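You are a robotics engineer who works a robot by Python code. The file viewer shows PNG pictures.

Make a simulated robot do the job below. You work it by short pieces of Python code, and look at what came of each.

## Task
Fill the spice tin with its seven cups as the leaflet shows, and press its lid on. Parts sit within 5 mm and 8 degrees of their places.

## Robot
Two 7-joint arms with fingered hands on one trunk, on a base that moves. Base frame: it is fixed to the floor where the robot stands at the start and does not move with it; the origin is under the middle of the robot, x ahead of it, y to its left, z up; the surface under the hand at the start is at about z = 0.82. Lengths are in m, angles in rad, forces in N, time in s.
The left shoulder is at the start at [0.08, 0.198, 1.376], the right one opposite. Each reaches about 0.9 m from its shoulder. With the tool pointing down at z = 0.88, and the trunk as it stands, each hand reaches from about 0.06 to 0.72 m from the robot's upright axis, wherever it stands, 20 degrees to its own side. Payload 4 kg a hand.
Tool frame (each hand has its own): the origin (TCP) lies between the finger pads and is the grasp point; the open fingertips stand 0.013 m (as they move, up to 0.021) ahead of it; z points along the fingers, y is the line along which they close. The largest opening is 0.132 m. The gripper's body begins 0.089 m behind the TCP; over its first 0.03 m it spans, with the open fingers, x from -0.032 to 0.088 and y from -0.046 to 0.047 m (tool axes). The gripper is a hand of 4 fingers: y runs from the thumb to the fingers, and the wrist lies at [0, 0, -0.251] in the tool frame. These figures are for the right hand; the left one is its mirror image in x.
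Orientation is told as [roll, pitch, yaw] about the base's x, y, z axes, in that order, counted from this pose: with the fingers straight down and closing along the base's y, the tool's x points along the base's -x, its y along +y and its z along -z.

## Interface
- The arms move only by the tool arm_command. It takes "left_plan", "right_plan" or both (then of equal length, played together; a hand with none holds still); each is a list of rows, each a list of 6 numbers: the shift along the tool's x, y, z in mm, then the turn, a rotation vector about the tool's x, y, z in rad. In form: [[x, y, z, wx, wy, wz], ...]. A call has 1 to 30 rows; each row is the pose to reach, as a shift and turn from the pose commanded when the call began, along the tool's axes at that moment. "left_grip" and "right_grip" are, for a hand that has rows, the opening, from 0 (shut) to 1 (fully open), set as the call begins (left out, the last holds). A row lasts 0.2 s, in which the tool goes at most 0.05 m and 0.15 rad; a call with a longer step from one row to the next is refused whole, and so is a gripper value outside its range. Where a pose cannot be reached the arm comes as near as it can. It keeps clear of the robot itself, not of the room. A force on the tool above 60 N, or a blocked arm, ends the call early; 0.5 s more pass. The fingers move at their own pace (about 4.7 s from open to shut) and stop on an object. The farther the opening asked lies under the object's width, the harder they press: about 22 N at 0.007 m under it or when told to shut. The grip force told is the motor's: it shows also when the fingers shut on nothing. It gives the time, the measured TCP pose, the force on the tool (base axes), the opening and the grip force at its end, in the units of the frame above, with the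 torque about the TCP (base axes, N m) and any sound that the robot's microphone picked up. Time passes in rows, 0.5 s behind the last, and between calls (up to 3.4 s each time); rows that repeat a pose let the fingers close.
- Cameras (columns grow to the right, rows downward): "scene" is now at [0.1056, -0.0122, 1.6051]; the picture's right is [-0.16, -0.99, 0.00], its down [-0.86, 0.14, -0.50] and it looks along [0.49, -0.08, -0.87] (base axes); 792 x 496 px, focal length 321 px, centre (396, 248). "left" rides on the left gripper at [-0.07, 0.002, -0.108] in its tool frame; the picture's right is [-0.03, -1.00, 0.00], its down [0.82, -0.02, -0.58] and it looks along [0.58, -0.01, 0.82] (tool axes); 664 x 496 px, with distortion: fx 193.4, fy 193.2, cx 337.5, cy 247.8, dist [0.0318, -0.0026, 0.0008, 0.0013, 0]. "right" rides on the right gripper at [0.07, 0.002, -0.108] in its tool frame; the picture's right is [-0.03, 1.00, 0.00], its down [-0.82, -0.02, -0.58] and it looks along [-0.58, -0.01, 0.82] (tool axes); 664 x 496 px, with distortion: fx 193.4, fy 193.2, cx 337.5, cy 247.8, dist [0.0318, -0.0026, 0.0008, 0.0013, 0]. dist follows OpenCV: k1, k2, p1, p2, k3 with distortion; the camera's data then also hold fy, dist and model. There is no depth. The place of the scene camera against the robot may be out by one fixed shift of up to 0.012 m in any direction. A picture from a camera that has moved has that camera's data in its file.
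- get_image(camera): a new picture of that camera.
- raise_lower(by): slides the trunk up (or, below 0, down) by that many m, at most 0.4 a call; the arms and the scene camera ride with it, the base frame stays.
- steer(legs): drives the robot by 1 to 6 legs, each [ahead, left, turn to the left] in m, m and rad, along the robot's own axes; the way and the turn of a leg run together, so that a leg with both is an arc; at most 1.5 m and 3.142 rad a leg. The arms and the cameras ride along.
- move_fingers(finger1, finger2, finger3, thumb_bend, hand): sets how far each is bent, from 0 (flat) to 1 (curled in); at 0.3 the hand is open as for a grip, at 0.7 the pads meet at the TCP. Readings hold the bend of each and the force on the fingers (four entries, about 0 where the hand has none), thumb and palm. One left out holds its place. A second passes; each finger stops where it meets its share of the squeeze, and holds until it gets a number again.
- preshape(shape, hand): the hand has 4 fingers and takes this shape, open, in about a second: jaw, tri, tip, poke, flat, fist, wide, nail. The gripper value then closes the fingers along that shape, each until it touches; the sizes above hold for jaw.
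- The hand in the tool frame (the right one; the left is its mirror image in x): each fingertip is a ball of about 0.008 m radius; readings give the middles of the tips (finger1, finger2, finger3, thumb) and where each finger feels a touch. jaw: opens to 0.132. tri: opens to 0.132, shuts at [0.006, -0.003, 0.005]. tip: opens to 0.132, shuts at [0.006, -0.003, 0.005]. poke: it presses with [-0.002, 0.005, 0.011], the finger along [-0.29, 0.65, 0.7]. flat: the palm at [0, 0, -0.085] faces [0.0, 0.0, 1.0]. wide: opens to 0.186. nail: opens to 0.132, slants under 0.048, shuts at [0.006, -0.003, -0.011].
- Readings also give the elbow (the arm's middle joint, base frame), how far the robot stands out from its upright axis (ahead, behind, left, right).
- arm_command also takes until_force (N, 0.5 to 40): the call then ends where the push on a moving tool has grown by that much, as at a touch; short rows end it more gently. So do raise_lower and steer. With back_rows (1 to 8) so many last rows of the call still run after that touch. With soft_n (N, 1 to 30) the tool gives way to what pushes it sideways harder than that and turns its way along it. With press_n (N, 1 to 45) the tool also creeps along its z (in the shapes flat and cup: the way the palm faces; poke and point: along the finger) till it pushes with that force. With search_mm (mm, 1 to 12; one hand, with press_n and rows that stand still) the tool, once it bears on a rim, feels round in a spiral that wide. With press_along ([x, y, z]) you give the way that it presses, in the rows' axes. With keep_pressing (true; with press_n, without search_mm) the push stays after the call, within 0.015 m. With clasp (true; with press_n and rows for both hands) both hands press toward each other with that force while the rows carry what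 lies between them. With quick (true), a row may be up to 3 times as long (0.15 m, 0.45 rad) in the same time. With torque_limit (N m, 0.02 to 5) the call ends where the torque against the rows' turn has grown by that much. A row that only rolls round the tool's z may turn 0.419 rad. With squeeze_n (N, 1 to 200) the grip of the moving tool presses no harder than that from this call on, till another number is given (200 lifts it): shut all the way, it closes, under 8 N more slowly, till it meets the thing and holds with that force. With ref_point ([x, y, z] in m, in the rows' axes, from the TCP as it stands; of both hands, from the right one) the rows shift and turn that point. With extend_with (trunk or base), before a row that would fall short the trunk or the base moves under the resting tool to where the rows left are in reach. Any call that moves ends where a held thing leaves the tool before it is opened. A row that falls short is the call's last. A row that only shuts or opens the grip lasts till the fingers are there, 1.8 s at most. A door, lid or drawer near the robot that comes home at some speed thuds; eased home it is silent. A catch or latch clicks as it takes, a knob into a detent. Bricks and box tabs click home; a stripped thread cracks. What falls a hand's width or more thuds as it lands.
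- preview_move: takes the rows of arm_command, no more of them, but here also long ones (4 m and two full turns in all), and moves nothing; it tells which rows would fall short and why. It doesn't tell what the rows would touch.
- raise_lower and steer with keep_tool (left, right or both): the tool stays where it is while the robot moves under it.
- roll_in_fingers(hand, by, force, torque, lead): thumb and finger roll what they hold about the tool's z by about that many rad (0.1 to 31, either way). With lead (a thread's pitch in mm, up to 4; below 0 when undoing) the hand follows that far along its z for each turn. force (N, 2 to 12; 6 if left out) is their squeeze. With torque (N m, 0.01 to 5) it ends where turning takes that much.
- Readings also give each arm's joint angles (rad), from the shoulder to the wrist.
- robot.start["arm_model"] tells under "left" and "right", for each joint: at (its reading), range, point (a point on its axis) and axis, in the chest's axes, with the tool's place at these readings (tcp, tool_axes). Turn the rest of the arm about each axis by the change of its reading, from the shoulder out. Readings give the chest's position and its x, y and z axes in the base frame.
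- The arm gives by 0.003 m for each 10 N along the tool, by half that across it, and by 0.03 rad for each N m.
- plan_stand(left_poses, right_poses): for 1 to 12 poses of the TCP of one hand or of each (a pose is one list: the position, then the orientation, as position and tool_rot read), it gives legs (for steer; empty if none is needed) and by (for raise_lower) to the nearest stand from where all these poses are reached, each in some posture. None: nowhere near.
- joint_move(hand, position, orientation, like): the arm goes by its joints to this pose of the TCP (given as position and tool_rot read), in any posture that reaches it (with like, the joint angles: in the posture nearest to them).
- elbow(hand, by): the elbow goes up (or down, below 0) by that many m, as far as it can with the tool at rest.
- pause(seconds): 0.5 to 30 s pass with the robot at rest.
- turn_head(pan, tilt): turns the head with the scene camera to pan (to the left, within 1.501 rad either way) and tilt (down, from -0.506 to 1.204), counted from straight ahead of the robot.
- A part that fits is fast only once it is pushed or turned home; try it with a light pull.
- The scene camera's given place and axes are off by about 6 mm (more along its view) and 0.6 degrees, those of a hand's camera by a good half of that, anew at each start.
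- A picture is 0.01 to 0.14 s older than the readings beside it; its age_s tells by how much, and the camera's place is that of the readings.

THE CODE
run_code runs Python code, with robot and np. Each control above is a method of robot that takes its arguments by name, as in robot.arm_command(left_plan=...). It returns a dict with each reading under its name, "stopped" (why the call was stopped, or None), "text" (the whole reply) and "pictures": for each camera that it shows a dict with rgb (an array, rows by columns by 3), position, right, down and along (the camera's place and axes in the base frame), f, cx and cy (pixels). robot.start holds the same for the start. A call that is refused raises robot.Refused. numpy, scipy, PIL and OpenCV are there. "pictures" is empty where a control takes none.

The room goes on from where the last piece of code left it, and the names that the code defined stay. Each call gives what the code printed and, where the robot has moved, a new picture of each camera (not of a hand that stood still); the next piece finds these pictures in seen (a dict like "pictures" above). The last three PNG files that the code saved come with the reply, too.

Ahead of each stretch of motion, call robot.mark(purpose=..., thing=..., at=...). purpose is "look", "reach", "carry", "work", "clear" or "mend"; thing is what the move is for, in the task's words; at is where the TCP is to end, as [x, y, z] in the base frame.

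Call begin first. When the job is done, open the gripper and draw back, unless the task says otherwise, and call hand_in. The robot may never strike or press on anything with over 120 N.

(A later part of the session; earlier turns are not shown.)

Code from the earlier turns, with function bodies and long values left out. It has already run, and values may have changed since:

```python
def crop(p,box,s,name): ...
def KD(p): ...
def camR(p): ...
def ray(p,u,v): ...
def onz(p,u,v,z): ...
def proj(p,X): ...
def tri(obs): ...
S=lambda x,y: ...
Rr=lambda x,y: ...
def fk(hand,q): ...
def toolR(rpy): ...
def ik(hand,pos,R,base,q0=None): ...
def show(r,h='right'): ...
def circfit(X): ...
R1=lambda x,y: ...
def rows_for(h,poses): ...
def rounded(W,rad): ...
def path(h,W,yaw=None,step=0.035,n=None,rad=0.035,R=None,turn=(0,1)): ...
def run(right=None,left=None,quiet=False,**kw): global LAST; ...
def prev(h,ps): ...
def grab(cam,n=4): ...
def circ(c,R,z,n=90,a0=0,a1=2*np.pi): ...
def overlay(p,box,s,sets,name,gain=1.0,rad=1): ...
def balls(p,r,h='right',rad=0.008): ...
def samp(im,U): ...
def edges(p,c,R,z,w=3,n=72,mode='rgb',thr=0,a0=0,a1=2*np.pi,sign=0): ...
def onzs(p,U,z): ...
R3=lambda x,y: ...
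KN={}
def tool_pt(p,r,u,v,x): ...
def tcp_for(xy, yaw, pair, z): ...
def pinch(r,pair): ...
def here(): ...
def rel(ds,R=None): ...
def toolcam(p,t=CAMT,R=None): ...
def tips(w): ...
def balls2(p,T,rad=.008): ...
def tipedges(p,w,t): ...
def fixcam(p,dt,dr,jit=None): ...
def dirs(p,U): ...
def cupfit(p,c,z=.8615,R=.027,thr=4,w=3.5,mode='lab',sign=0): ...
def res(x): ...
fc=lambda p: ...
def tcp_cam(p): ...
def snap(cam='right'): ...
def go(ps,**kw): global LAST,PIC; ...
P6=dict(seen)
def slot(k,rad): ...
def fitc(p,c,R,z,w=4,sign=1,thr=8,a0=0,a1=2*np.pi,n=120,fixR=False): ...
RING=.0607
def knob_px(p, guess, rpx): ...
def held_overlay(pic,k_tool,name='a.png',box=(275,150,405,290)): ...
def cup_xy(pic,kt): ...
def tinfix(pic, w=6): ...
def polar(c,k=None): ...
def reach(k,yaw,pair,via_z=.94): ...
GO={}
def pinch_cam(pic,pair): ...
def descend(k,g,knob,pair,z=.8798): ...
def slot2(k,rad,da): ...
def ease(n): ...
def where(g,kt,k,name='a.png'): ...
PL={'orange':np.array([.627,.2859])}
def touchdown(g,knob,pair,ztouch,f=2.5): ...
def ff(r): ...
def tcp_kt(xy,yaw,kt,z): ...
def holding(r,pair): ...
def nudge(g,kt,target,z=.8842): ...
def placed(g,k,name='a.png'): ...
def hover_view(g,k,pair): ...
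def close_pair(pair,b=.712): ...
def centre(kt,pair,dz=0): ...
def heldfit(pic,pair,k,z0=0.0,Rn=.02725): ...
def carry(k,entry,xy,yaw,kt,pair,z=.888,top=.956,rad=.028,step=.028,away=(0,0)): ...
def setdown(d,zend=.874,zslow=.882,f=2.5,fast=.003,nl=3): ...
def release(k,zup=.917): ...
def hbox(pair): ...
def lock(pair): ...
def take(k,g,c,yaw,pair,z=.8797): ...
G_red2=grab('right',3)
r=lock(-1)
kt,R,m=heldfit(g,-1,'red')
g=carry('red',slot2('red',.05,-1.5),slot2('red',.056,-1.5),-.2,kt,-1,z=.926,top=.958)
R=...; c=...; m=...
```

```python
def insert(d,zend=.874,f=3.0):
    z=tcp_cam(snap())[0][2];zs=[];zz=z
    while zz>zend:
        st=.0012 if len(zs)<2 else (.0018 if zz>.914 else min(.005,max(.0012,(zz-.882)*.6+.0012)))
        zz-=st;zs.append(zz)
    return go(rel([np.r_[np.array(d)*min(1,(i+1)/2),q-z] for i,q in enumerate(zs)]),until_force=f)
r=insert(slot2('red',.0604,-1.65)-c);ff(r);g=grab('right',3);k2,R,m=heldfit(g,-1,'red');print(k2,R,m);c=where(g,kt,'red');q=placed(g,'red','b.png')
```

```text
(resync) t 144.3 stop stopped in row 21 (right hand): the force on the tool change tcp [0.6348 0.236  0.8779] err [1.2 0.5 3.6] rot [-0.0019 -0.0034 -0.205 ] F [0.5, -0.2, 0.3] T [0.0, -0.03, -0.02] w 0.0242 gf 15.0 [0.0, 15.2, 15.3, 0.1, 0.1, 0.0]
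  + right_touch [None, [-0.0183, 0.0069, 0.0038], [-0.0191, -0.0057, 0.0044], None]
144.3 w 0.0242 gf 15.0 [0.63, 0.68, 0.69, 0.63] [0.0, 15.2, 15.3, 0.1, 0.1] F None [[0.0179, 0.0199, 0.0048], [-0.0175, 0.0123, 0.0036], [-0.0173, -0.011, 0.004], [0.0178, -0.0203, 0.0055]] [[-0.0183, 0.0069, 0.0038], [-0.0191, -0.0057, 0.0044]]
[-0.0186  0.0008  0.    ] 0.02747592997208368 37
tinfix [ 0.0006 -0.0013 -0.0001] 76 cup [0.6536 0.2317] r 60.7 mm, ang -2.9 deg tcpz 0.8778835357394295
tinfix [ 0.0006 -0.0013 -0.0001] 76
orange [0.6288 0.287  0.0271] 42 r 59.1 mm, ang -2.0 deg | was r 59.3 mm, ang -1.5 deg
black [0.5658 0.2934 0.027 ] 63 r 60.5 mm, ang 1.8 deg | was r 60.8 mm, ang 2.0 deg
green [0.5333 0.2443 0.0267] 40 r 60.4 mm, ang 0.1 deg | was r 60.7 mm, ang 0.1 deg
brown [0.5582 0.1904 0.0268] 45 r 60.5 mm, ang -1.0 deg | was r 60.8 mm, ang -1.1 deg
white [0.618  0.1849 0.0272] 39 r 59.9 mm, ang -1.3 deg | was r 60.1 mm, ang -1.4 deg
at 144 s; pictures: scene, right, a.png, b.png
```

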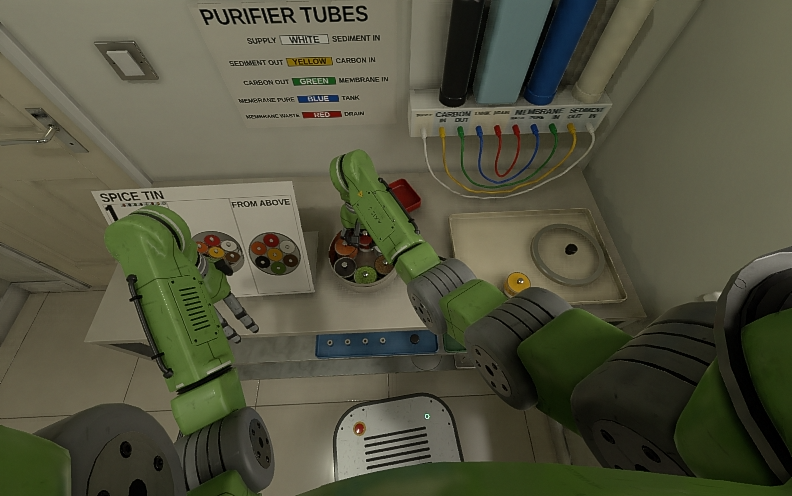

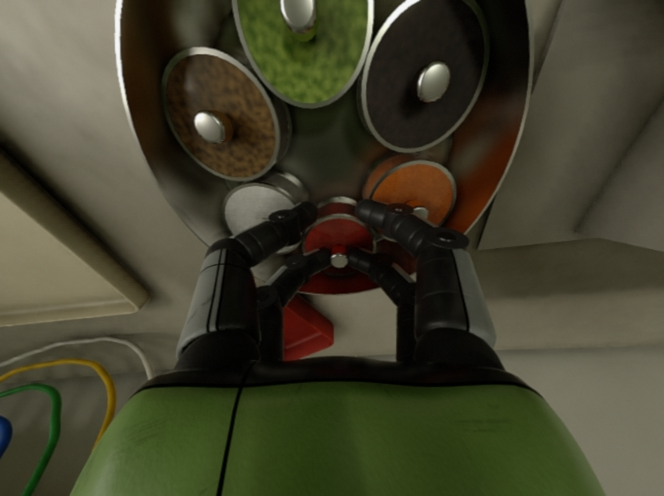

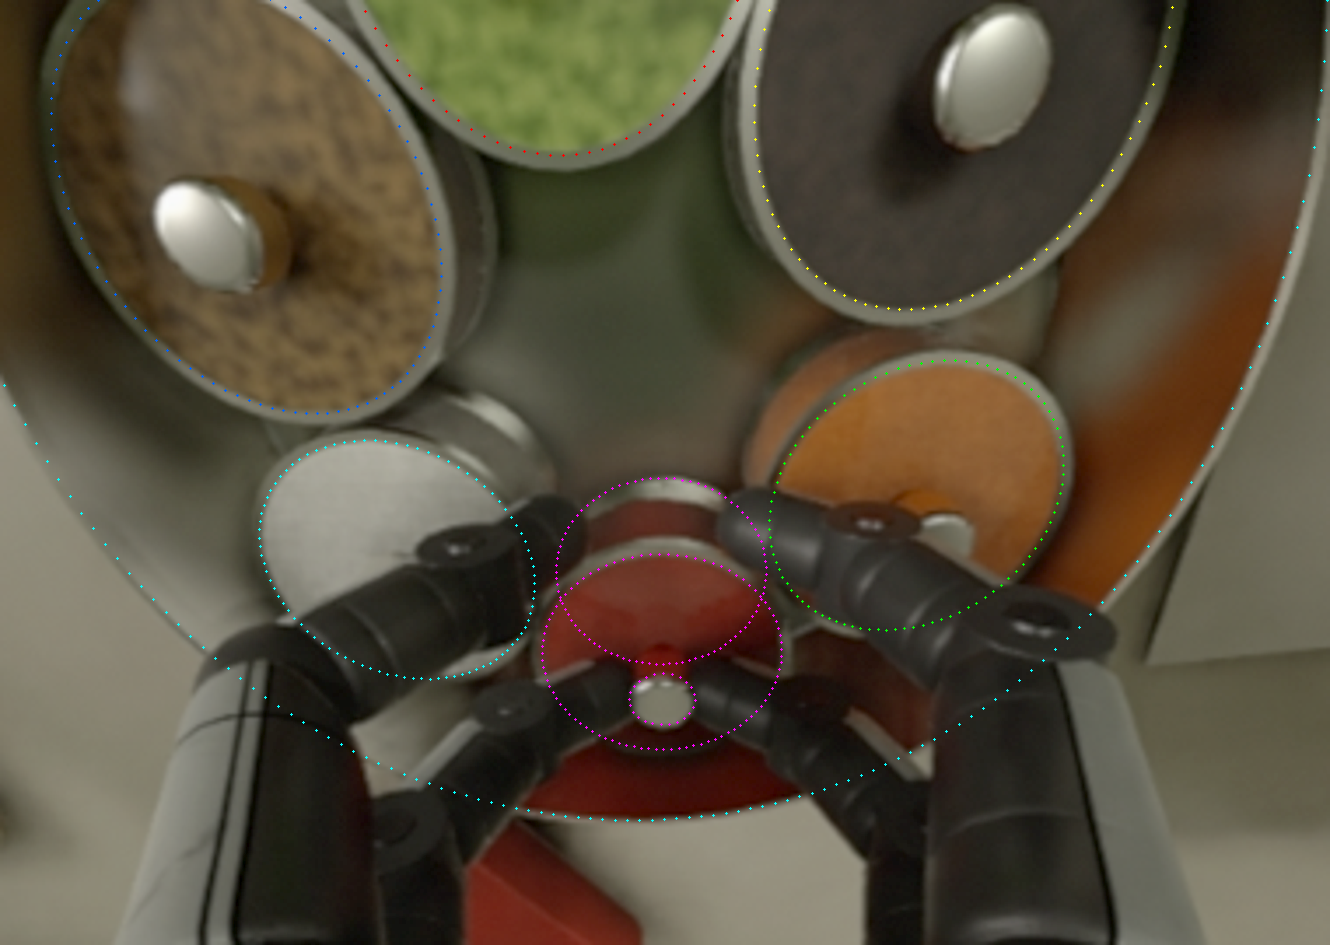

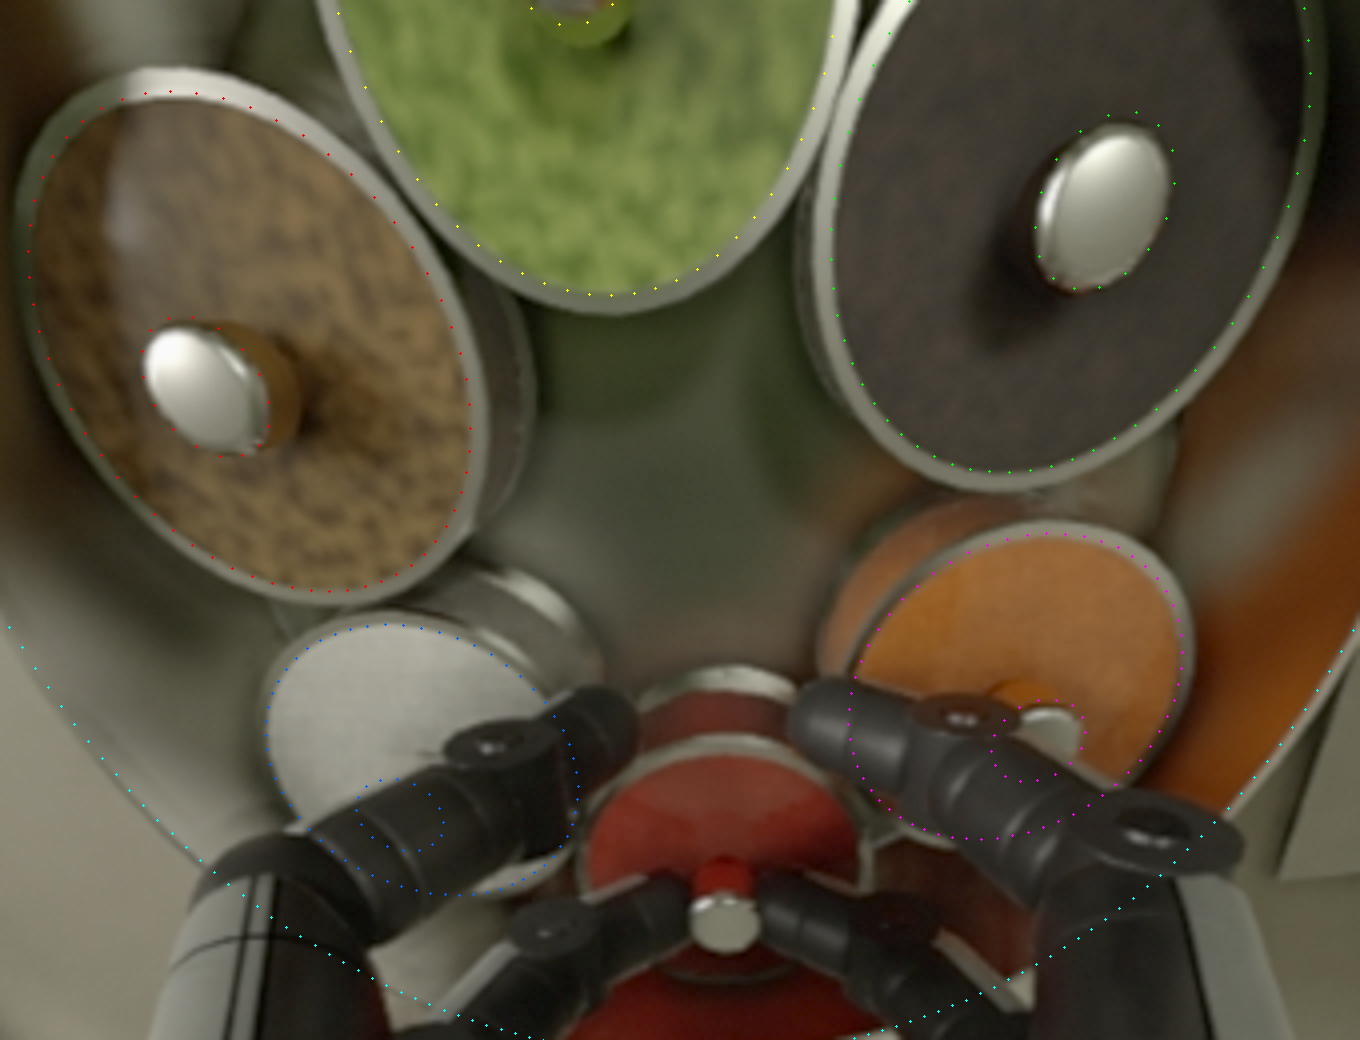

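```python
d=slot2('red',.0606,.2)-c
r=go(rel([np.r_[d*.5,.0003],np.r_[d,.0003]]));g=grab('right',3);c=where(g,kt,'red');PL['red']=c
if np.linalg.norm(c-slot('red',RING))<.002:
    g=GO['red']=release('red');q=placed(g,'red')
```

```text
t 144.9 stop  tcp [0.6351 0.2383 0.8773] err [-0. -1. -1.] rot [-0.0009 -0.0036 -0.204 ] F [0.3, -1.4, 2.4] T [0.02, 0.0, 0.03] w 0.0237 gf 15.8 [0.7, 15.0, 15.6, 0.1, 0.0, 0.0]
  + right_touch [[0.0165, 0.019, 0.0144], [-0.0177, 0.0062, 0.0037], [-0.019, -0.0054, 0.0037], None]
tinfix [ 0.0001 -0.0005  0.0005] 76 cup [0.6535 0.2348] r 60.1 mm, ang 0.1 deg tcpz 0.8777781816240527
t 146.8 stop  tcp [0.6355 0.2396 0.9174] err [0.4 0.3 0.4] rot [-0.0016 -0.0037 -0.203 ] F [-0.4, 1.3, -0.7] T [0.01, 0.03, -0.02] w 0.024 gf 0.1 [0.0, 0.0, 0.0, 0.1, 0.0, 0.0]
tinfix [-0.0006 -0.0001 -0.0011] 88
orange [0.6284 0.2892 0.027 ] 48 r 60.6 mm, ang -0.6 deg | was r 59.3 mm, ang -1.5 deg
black [0.5657 0.2936 0.027 ] 72 r 60.8 mm, ang 1.8 deg | was r 60.8 mm, ang 2.0 deg
green [0.533  0.2443 0.0269] 51 r 60.7 mm, ang 0.1 deg | was r 60.7 mm, ang 0.1 deg
brown [0.5583 0.1903 0.0268] 44 r 60.6 mm, ang -0.9 deg | was r 60.8 mm, ang -1.1 deg
white [0.618  0.1851 0.0271] 45 r 59.7 mm, ang -1.2 deg | was r 60.1 mm, ang -1.4 deg
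red [0.6524 0.2352 0.0267] 53 r 59.0 mm, ang 0.3 deg | was r 60.1 mm, ang 0.1 deg
at 147 s; pictures: scene, right, a.png
```

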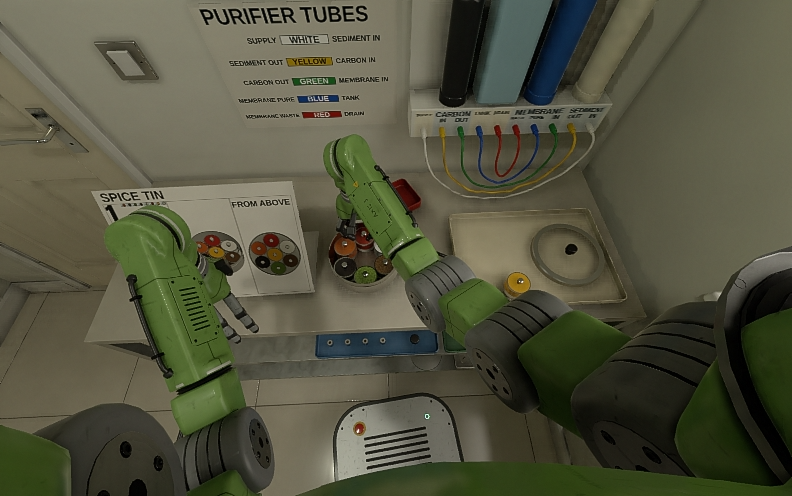

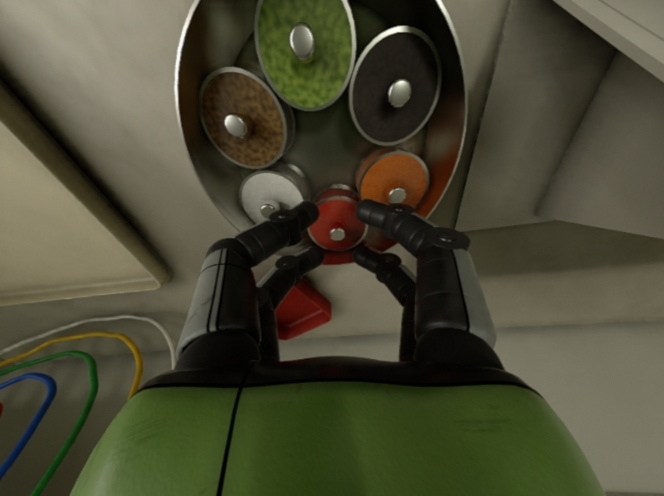

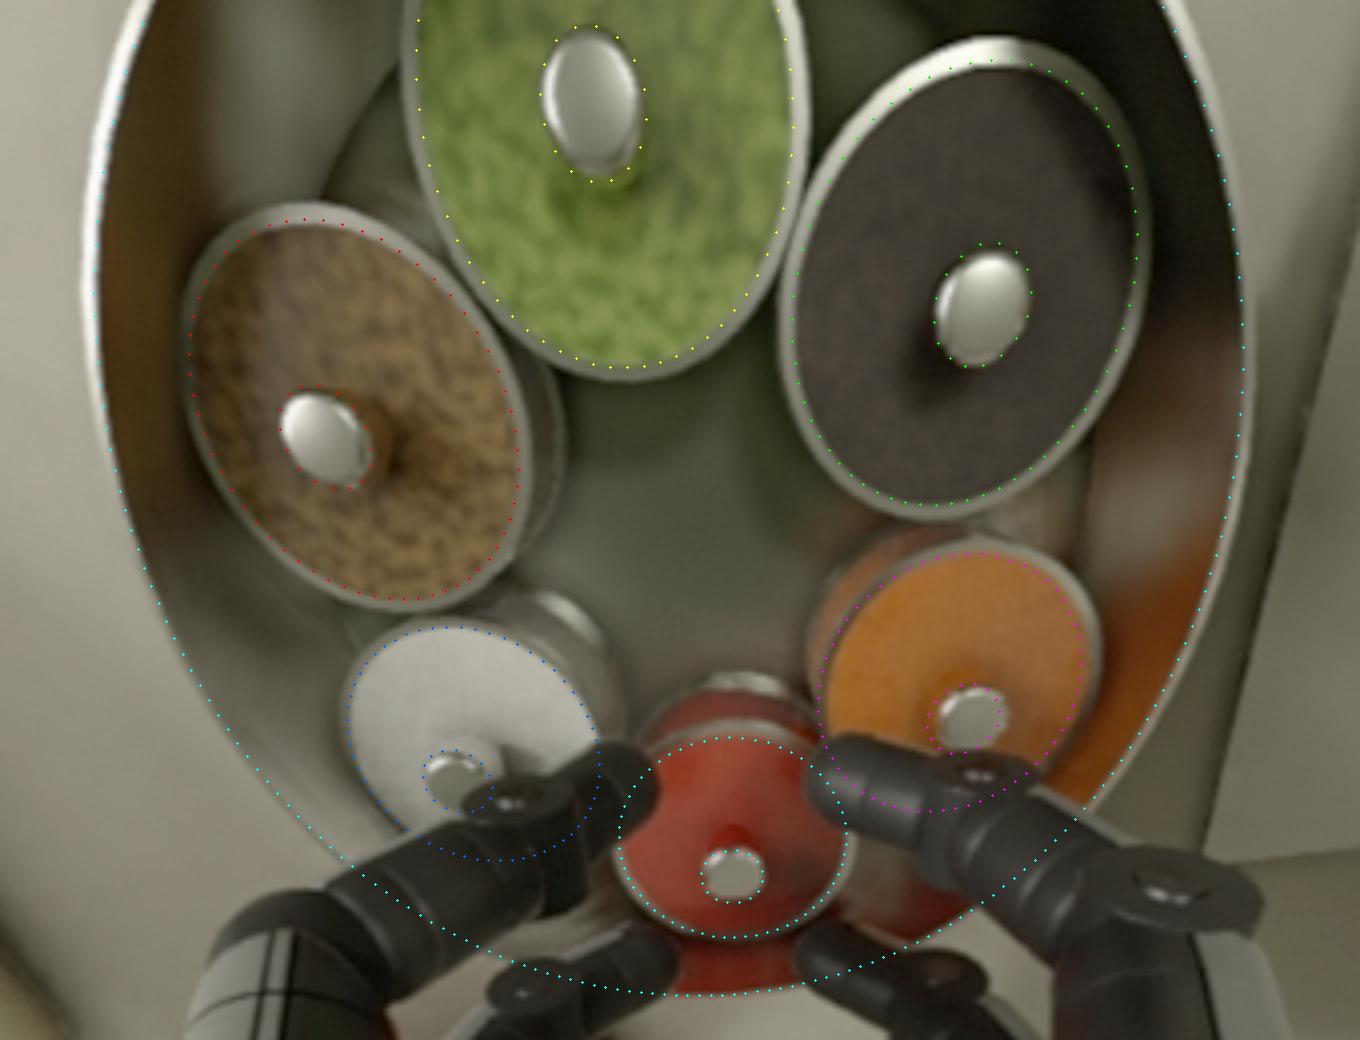

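```python
PL.update(orange=np.array([.6284,.2892]),red=np.array([.6528,.2351]),white=np.array([.618,.185]),black=np.array([.5657,.2936]),brown=np.array([.5582,.1903]))
g=reach('yellow',-.2,1)
if g:
    p,c=hover_view(g,'yellow',1);G_yel=g
    if np.linalg.norm(c[:2]-KN['yellow'][:2])<.003: kt=take('yellow',g,c,-.2,1,z=.8803)
```

```text
t 150.1 stop  tcp [ 0.4699 -0.1417  0.8997] err [-1.  -2.6 -2.3] rot [ 0.0005 -0.0017 -0.2038] F [0.1, -1.1, 0.2] T [-0.01, 0.0, -0.02] w 0.0249 gf 0.2 [0.0, 0.0, 0.0, 0.0, 0.0, 0.0]
yellow [ 0.454  -0.1365  0.0273] 56
corr [0.0017 0.0015] -0.019416211798015448
t 152.1 stop  tcp [ 0.4716 -0.1368  0.8813] err [-1.   0.8 -1.2] rot [ 0.002  -0.0006 -0.2029] F [-0.2, 0.2, -0.2] T [-0.04, 0.0, -0.02] w 0.0249 gf 0.1 [0.1, 0.1, 0.0, 0.0, 0.1, 0.1]
before [ 0.0184 -0.0015  0.0023] 0.027412063233209754 55
t 153.1 stop  tcp [ 0.4717 -0.1387  0.8786] err [-0.3  0.1 -2.2] rot [ 0.0023 -0.0015 -0.2026] F [0.8, -0.1, -0.4] T [0.02, -0.05, 0.0] w 0.0126 gf 15.3 [7.9, 0.0, 0.0, 0.0, 7.9, 0.1]
  + left_mean force [-0.24, -0.36, 0.11]
  + right_mean force [0.01, -0.26, 0.19]
  + right_touch [[0.0182, 0.0076, 0.0035], None, None, [0.0184, -0.007, 0.0042]]
153.1 w 0.0126 gf 15.3 [0.68, 0.72, 0.72, 0.66] [7.9, 0.0, 0.0, 0.0, 7.9] F [0.01, -0.26, 0.19] [[0.0186, 0.0117, 0.0031], [-0.0178, 0.0051, 0.0019], [-0.0188, -0.0048, 0.0017], [0.0178, -0.0126, 0.0038]] [[0.0182, 0.0076, 0.0035], [0.0184, -0.007, 0.0042]]
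154.0 w 0.0084 gf 13.3 [0.68, 0.65, 0.65, 0.67] [12.9, 0.0, 0.0, 0.0, 12.9] F [-0.3, 0.05, 0.15] [[0.0186, 0.0117, 0.0031], [-0.0173, 0.0164, 0.0047], [-0.0179, -0.016, 0.0051], [0.0178, -0.0126, 0.0038]] [[0.0191, 0.0073, 0.0039], [0.0177, -0.0068, 0.0041]]
held [0.0184 0.0004 0.    ] 0.02740036107222632 55
at 154 s; pictures: scene, right, b.png, a.png
```

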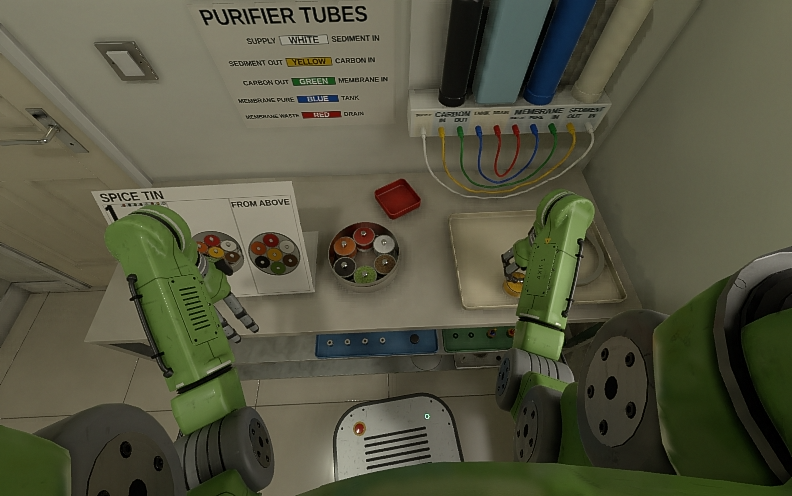

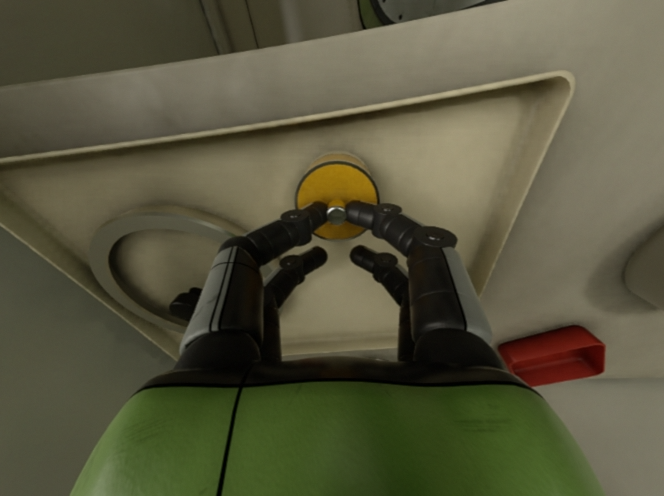

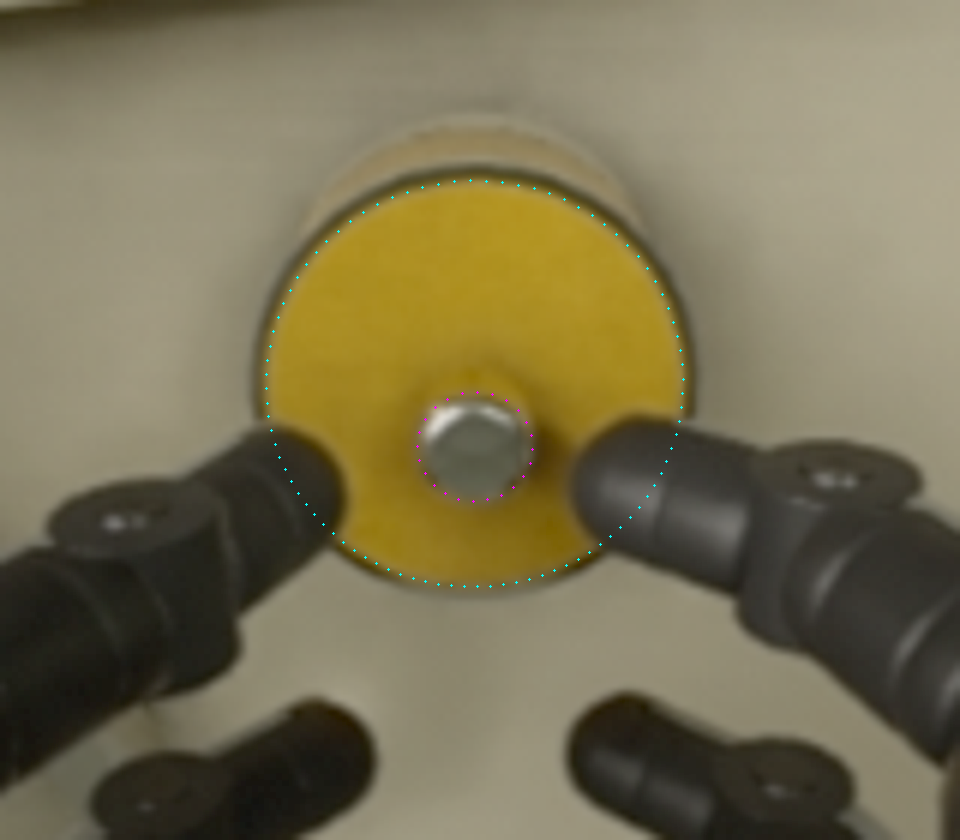

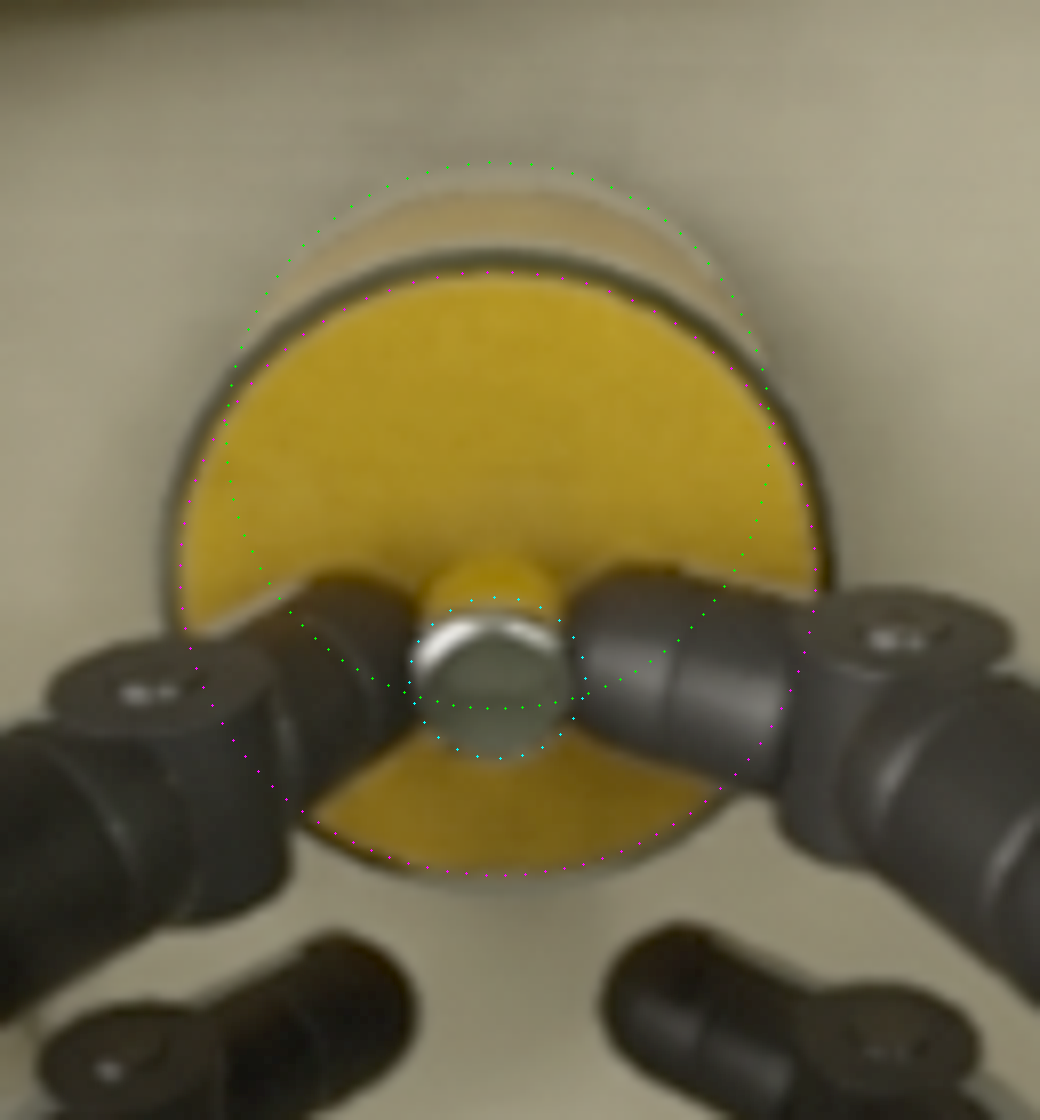

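```python
MID=np.mean(list(PL.values()),0);print(MID,[round(1000*np.linalg.norm(v-MID),1) for v in PL.values()])
g=carry('yellow',MID,MID,-.2,kt,1,z=.926,top=.958)
if g:
    k2,R,m=heldfit(g,1,'yellow');print(k2,R,m);c=where(g,kt,'yellow');q=placed(g,'yellow','b.png')
```

```text
[0.5927 0.2396] [np.float64(61.1), np.float64(60.4), np.float64(59.9), np.float64(60.2), np.float64(60.2), np.float64(60.3)]
t 160.1 stop  tcp [0.6078 0.236  0.9265] err [-2.8  0.5  0.5] rot [ 0.0014 -0.     -0.2025] F [-0.2, -0.8, -0.3] T [-0.02, -0.03, 0.03] w 0.0084 gf 13.0 [12.8, 0.1, 0.0, 0.0, 12.9, 0.0]
  + right_touch [[0.0196, 0.0074, 0.0035], None, None, [0.0178, -0.0069, 0.0043]]
160.1 w 0.0084 gf 13.0 [0.68, 0.65, 0.65, 0.67] [12.8, 0.1, 0.0, 0.0, 12.9] F None [[0.0186, 0.0117, 0.0031], [-0.0173, 0.0164, 0.0047], [-0.0179, -0.016, 0.0051], [0.0178, -0.0126, 0.0038]] [[0.0196, 0.0074, 0.0035], [0.0178, -0.0069, 0.0043]]
[0.0184 0.0004 0.    ] 0.027445193812491414 54
tinfix [ 0.0017 -0.0006 -0.0016] 131 cup [0.5916 0.2396] r 1.9 mm, ang -179.0 deg tcpz 0.9248723139622039
tinfix [ 0.0017 -0.0006 -0.0016] 131
orange [0.6283 0.2894 0.0267] 33 r 60.7 mm, ang -0.4 deg | was r 60.6 mm, ang -0.5 deg
black [0.5655 0.2936 0.0269] 72 r 60.8 mm, ang 2.0 deg | was r 60.7 mm, ang 1.8 deg
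green [0.5329 0.2444 0.027 ] 59 r 60.8 mm, ang 0.1 deg | was r 60.7 mm, ang 0.1 deg
brown [0.5581 0.1905 0.0268] 43 r 60.6 mm, ang -1.2 deg | was r 60.6 mm, ang -1.0 deg
white [0.619  0.1855 0.0284] 26 r 59.8 mm, ang -0.1 deg | was r 59.8 mm, ang -1.2 deg
red [0.6524 0.2353 0.0266] 31 r 59.1 mm, ang 0.4 deg | was r 59.5 mm, ang 0.3 deg
at 160 s; pictures: scene, right, a.png, b.png
```

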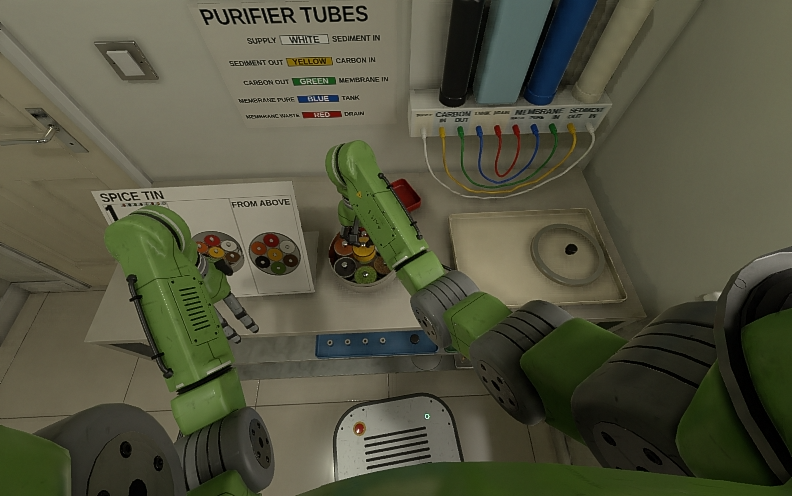

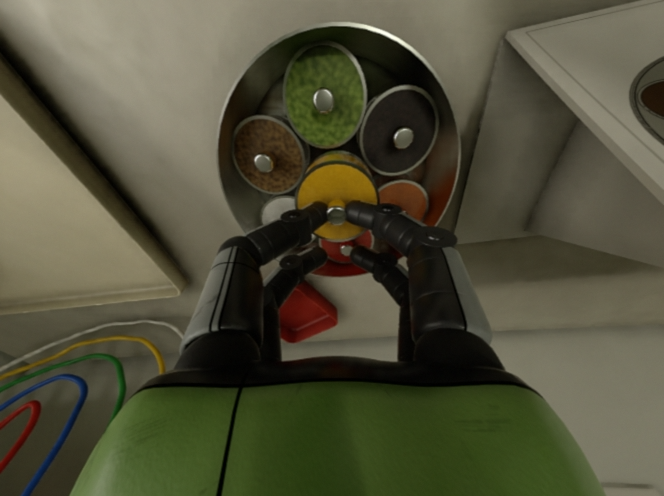

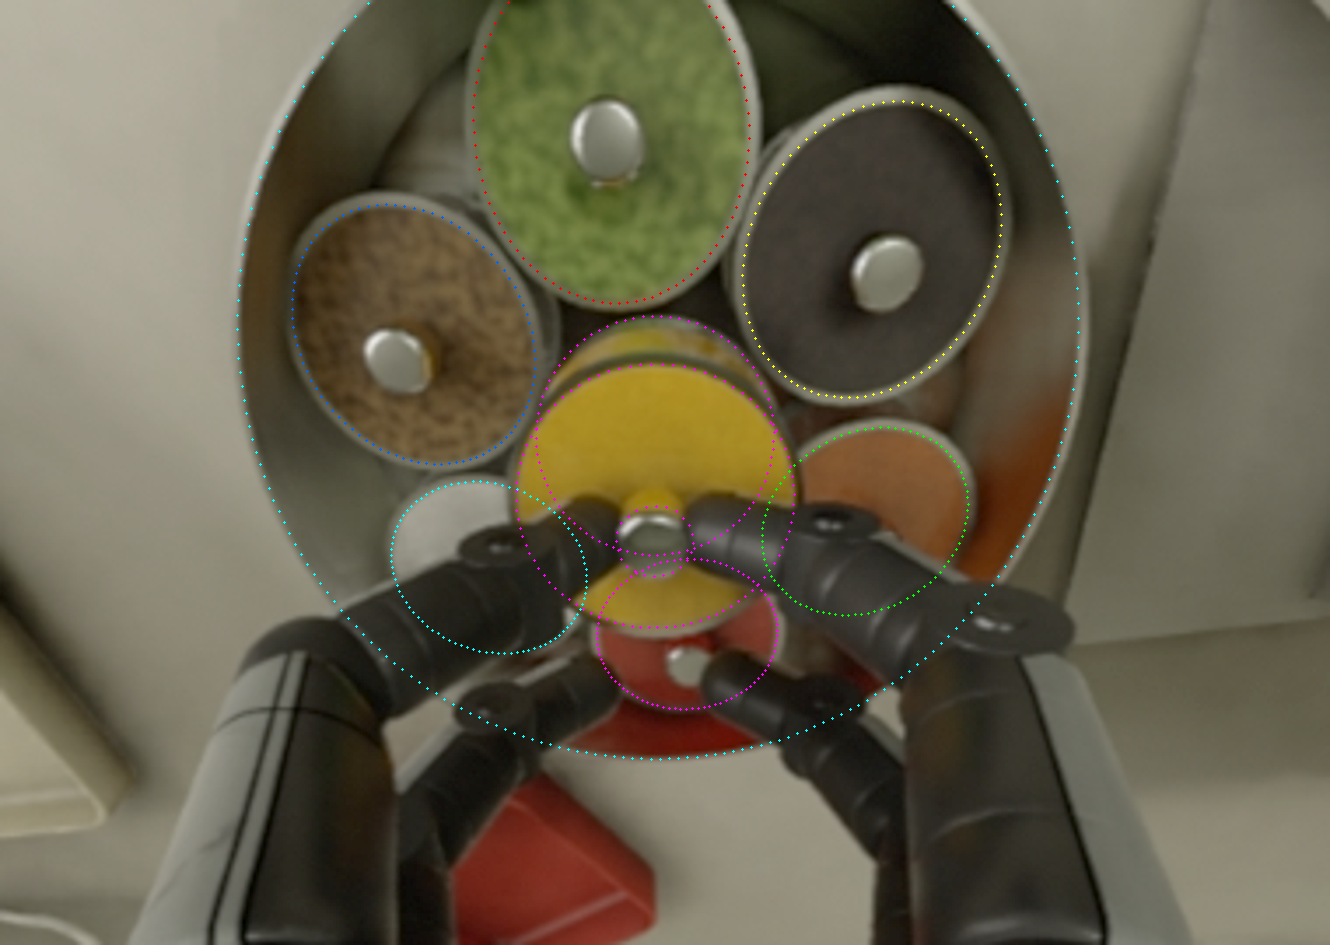

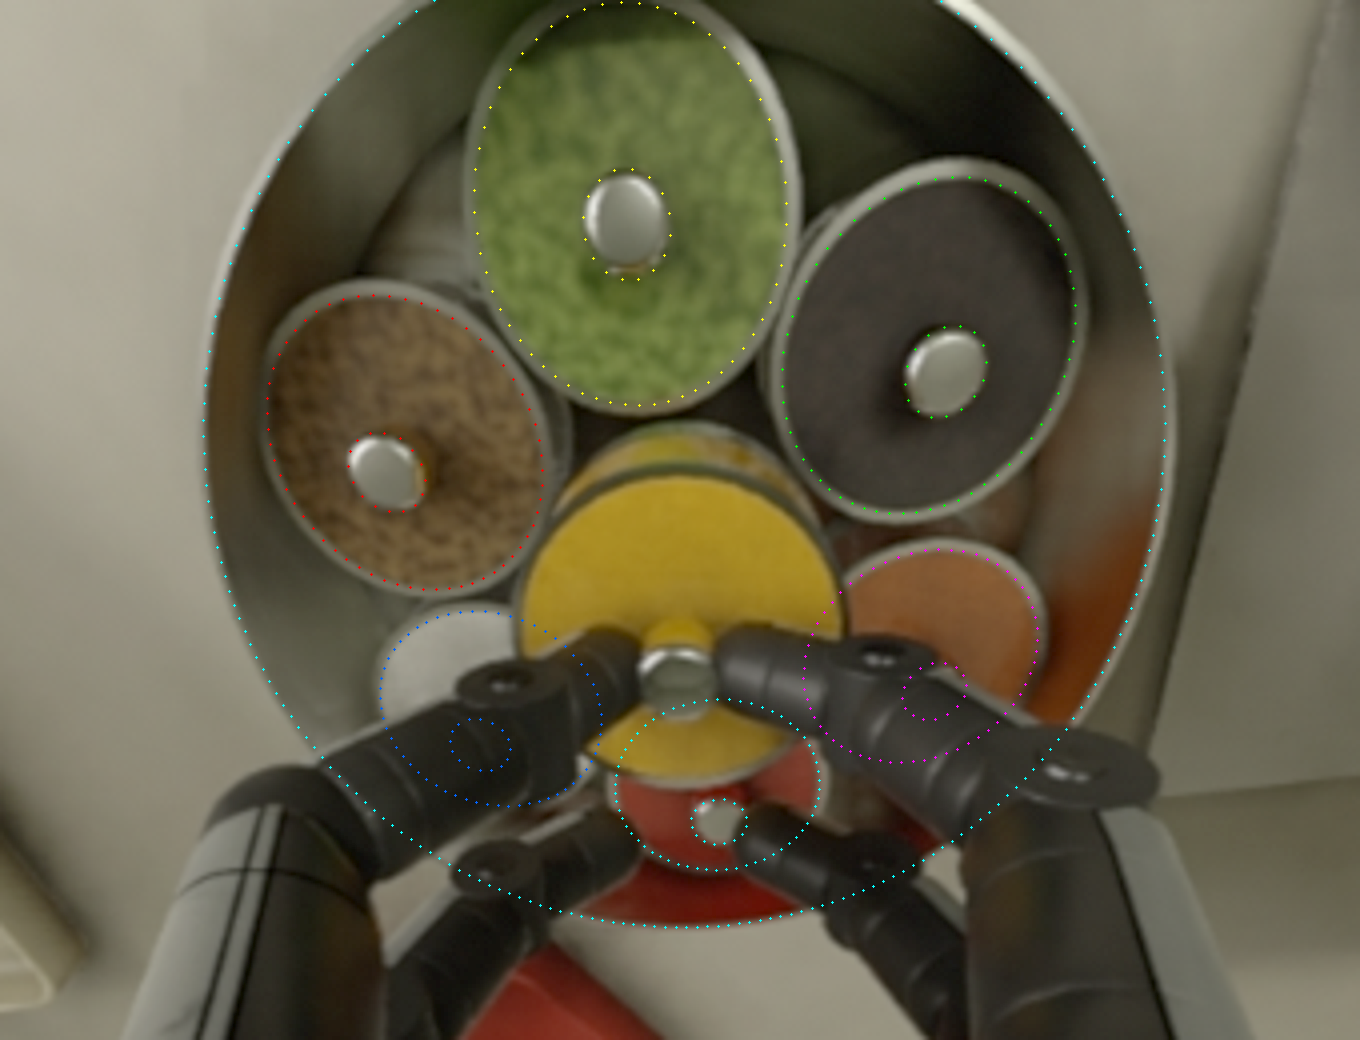

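```python
r=insert(MID+[0,.0002]-c);ff(r);g=grab('right',3);k2,R,m=heldfit(g,1,'yellow');print(k2,R,m);c=where(g,kt,'yellow')
```

```text
(resync) t 164.3 stop stopped in row 18 (right hand): the force on the tool change tcp [0.6109 0.2352 0.8788] err [-0.9 -0.6  6.4] rot [ 0.001   0.     -0.2034] F [0.1, -1.8, -0.5] T [-0.01, -0.01, 0.0] w 0.0084 gf 13.2 [12.9, 0.4, 0.0, 0.1, 13.1, 0.1]
  + right_touch [[0.0184, 0.0058, 0.0045], [-0.0172, 0.0148, 0.014], None, [0.0179, -0.0064, 0.0042]]
164.3 w 0.0084 gf 13.2 [0.68, 0.65, 0.65, 0.67] [12.9, 0.4, 0.0, 0.1, 13.1] F None [[0.0186, 0.0117, 0.0031], [-0.0173, 0.0164, 0.0047], [-0.0179, -0.016, 0.0051], [0.0178, -0.0126, 0.0038]] [[0.0184, 0.0058, 0.0045], [-0.0172, 0.0148, 0.014], [0.0179, -0.0064, 0.0042]]
[0.0183 0.0003 0.    ] 0.027544997445205284 56
tinfix [ 0.0006 -0.0001 -0.0004] 101 cup [0.5935 0.2392] r 0.4 mm, ang -83.6 deg tcpz 0.8784379062228389
at 164 s; pictures: scene, right, a.png
```

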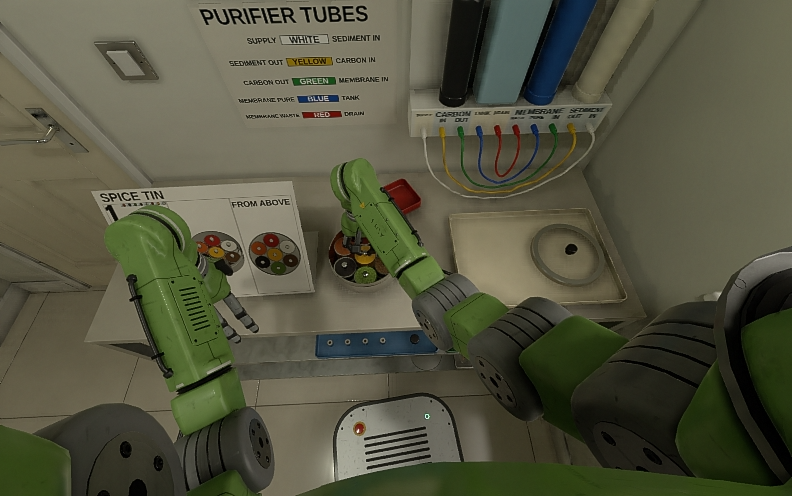

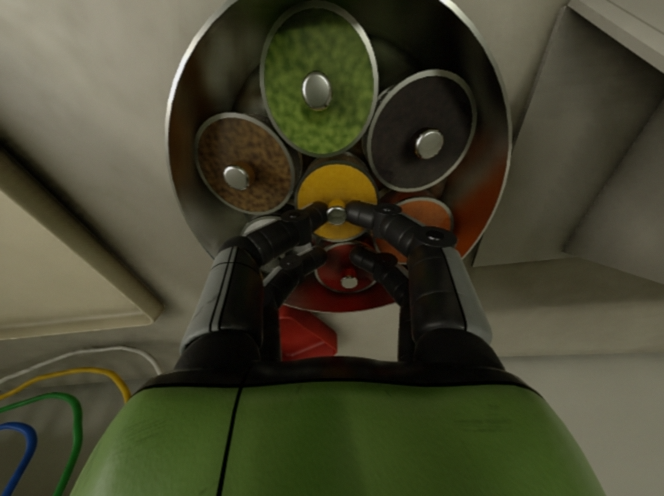

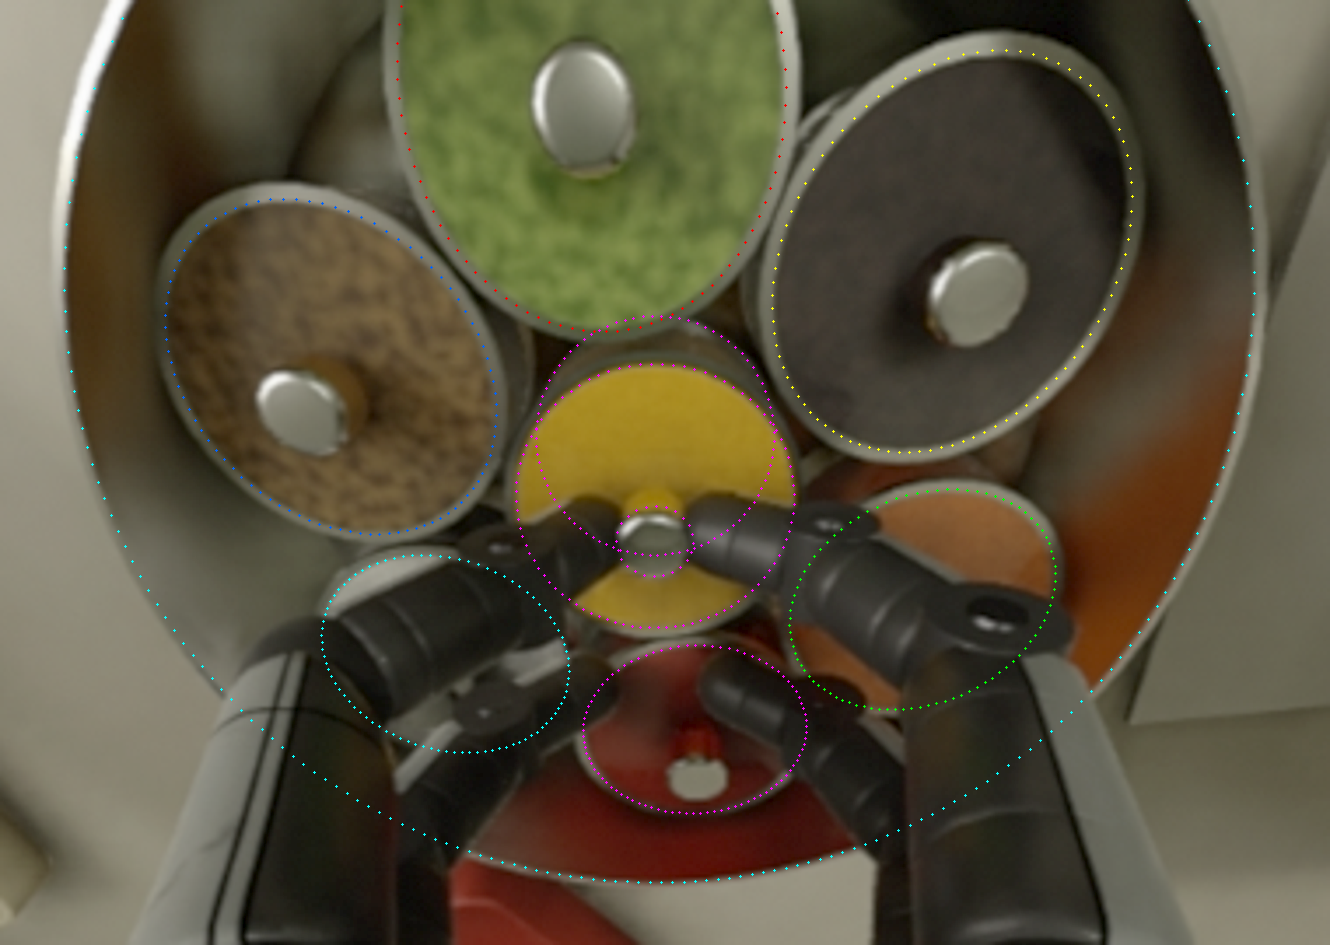

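```python
PL['yellow']=c;g=GO['yellow']=release('yellow',.93);q=placed(g,'yellow')
crop(P6['right'],(0,0,240,235),5,'b.png')
overlay(G_red2,(50,115,310,320),5,[],'c.png',1.6)
```

```text
t 167.0 stop  tcp [0.6095 0.2378 0.929 ] err [-1.3  2.6 -1. ] rot [ 0.0023 -0.0021 -0.2028] F [-0.1, -0.6, 0.6] T [0.02, 0.01, -0.01] w 0.0252 gf 0.1 [0.0, 0.0, 0.1, 0.0, 0.1, 0.1]
tinfix [-0.0001 -0.0011 -0.0004] 128
orange [0.6286 0.2891 0.027 ] 36 r 60.7 mm, ang -0.7 deg | was r 60.6 mm, ang -0.5 deg
black [0.5656 0.2936 0.0269] 72 r 60.8 mm, ang 2.0 deg | was r 60.7 mm, ang 1.8 deg
green [0.5329 0.2444 0.027 ] 57 r 60.8 mm, ang 0.1 deg | was r 60.7 mm, ang 0.1 deg
brown [0.558  0.1903 0.0269] 44 r 60.7 mm, ang -1.1 deg | was r 60.6 mm, ang -1.0 deg
white [0.6187 0.1854 0.0282] 35 r 59.7 mm, ang -0.5 deg | was r 59.8 mm, ang -1.2 deg
red [0.6523 0.2353 0.0266] 63 r 59.0 mm, ang 0.4 deg | was r 59.5 mm, ang 0.3 deg
yellow [0.5929 0.2393 0.0273] 72 r 0.7 mm, ang -151.2 deg | was r 0.4 mm, ang -83.6 deg
at 167 s; pictures: scene, right, a.png, b.png, c.png
```

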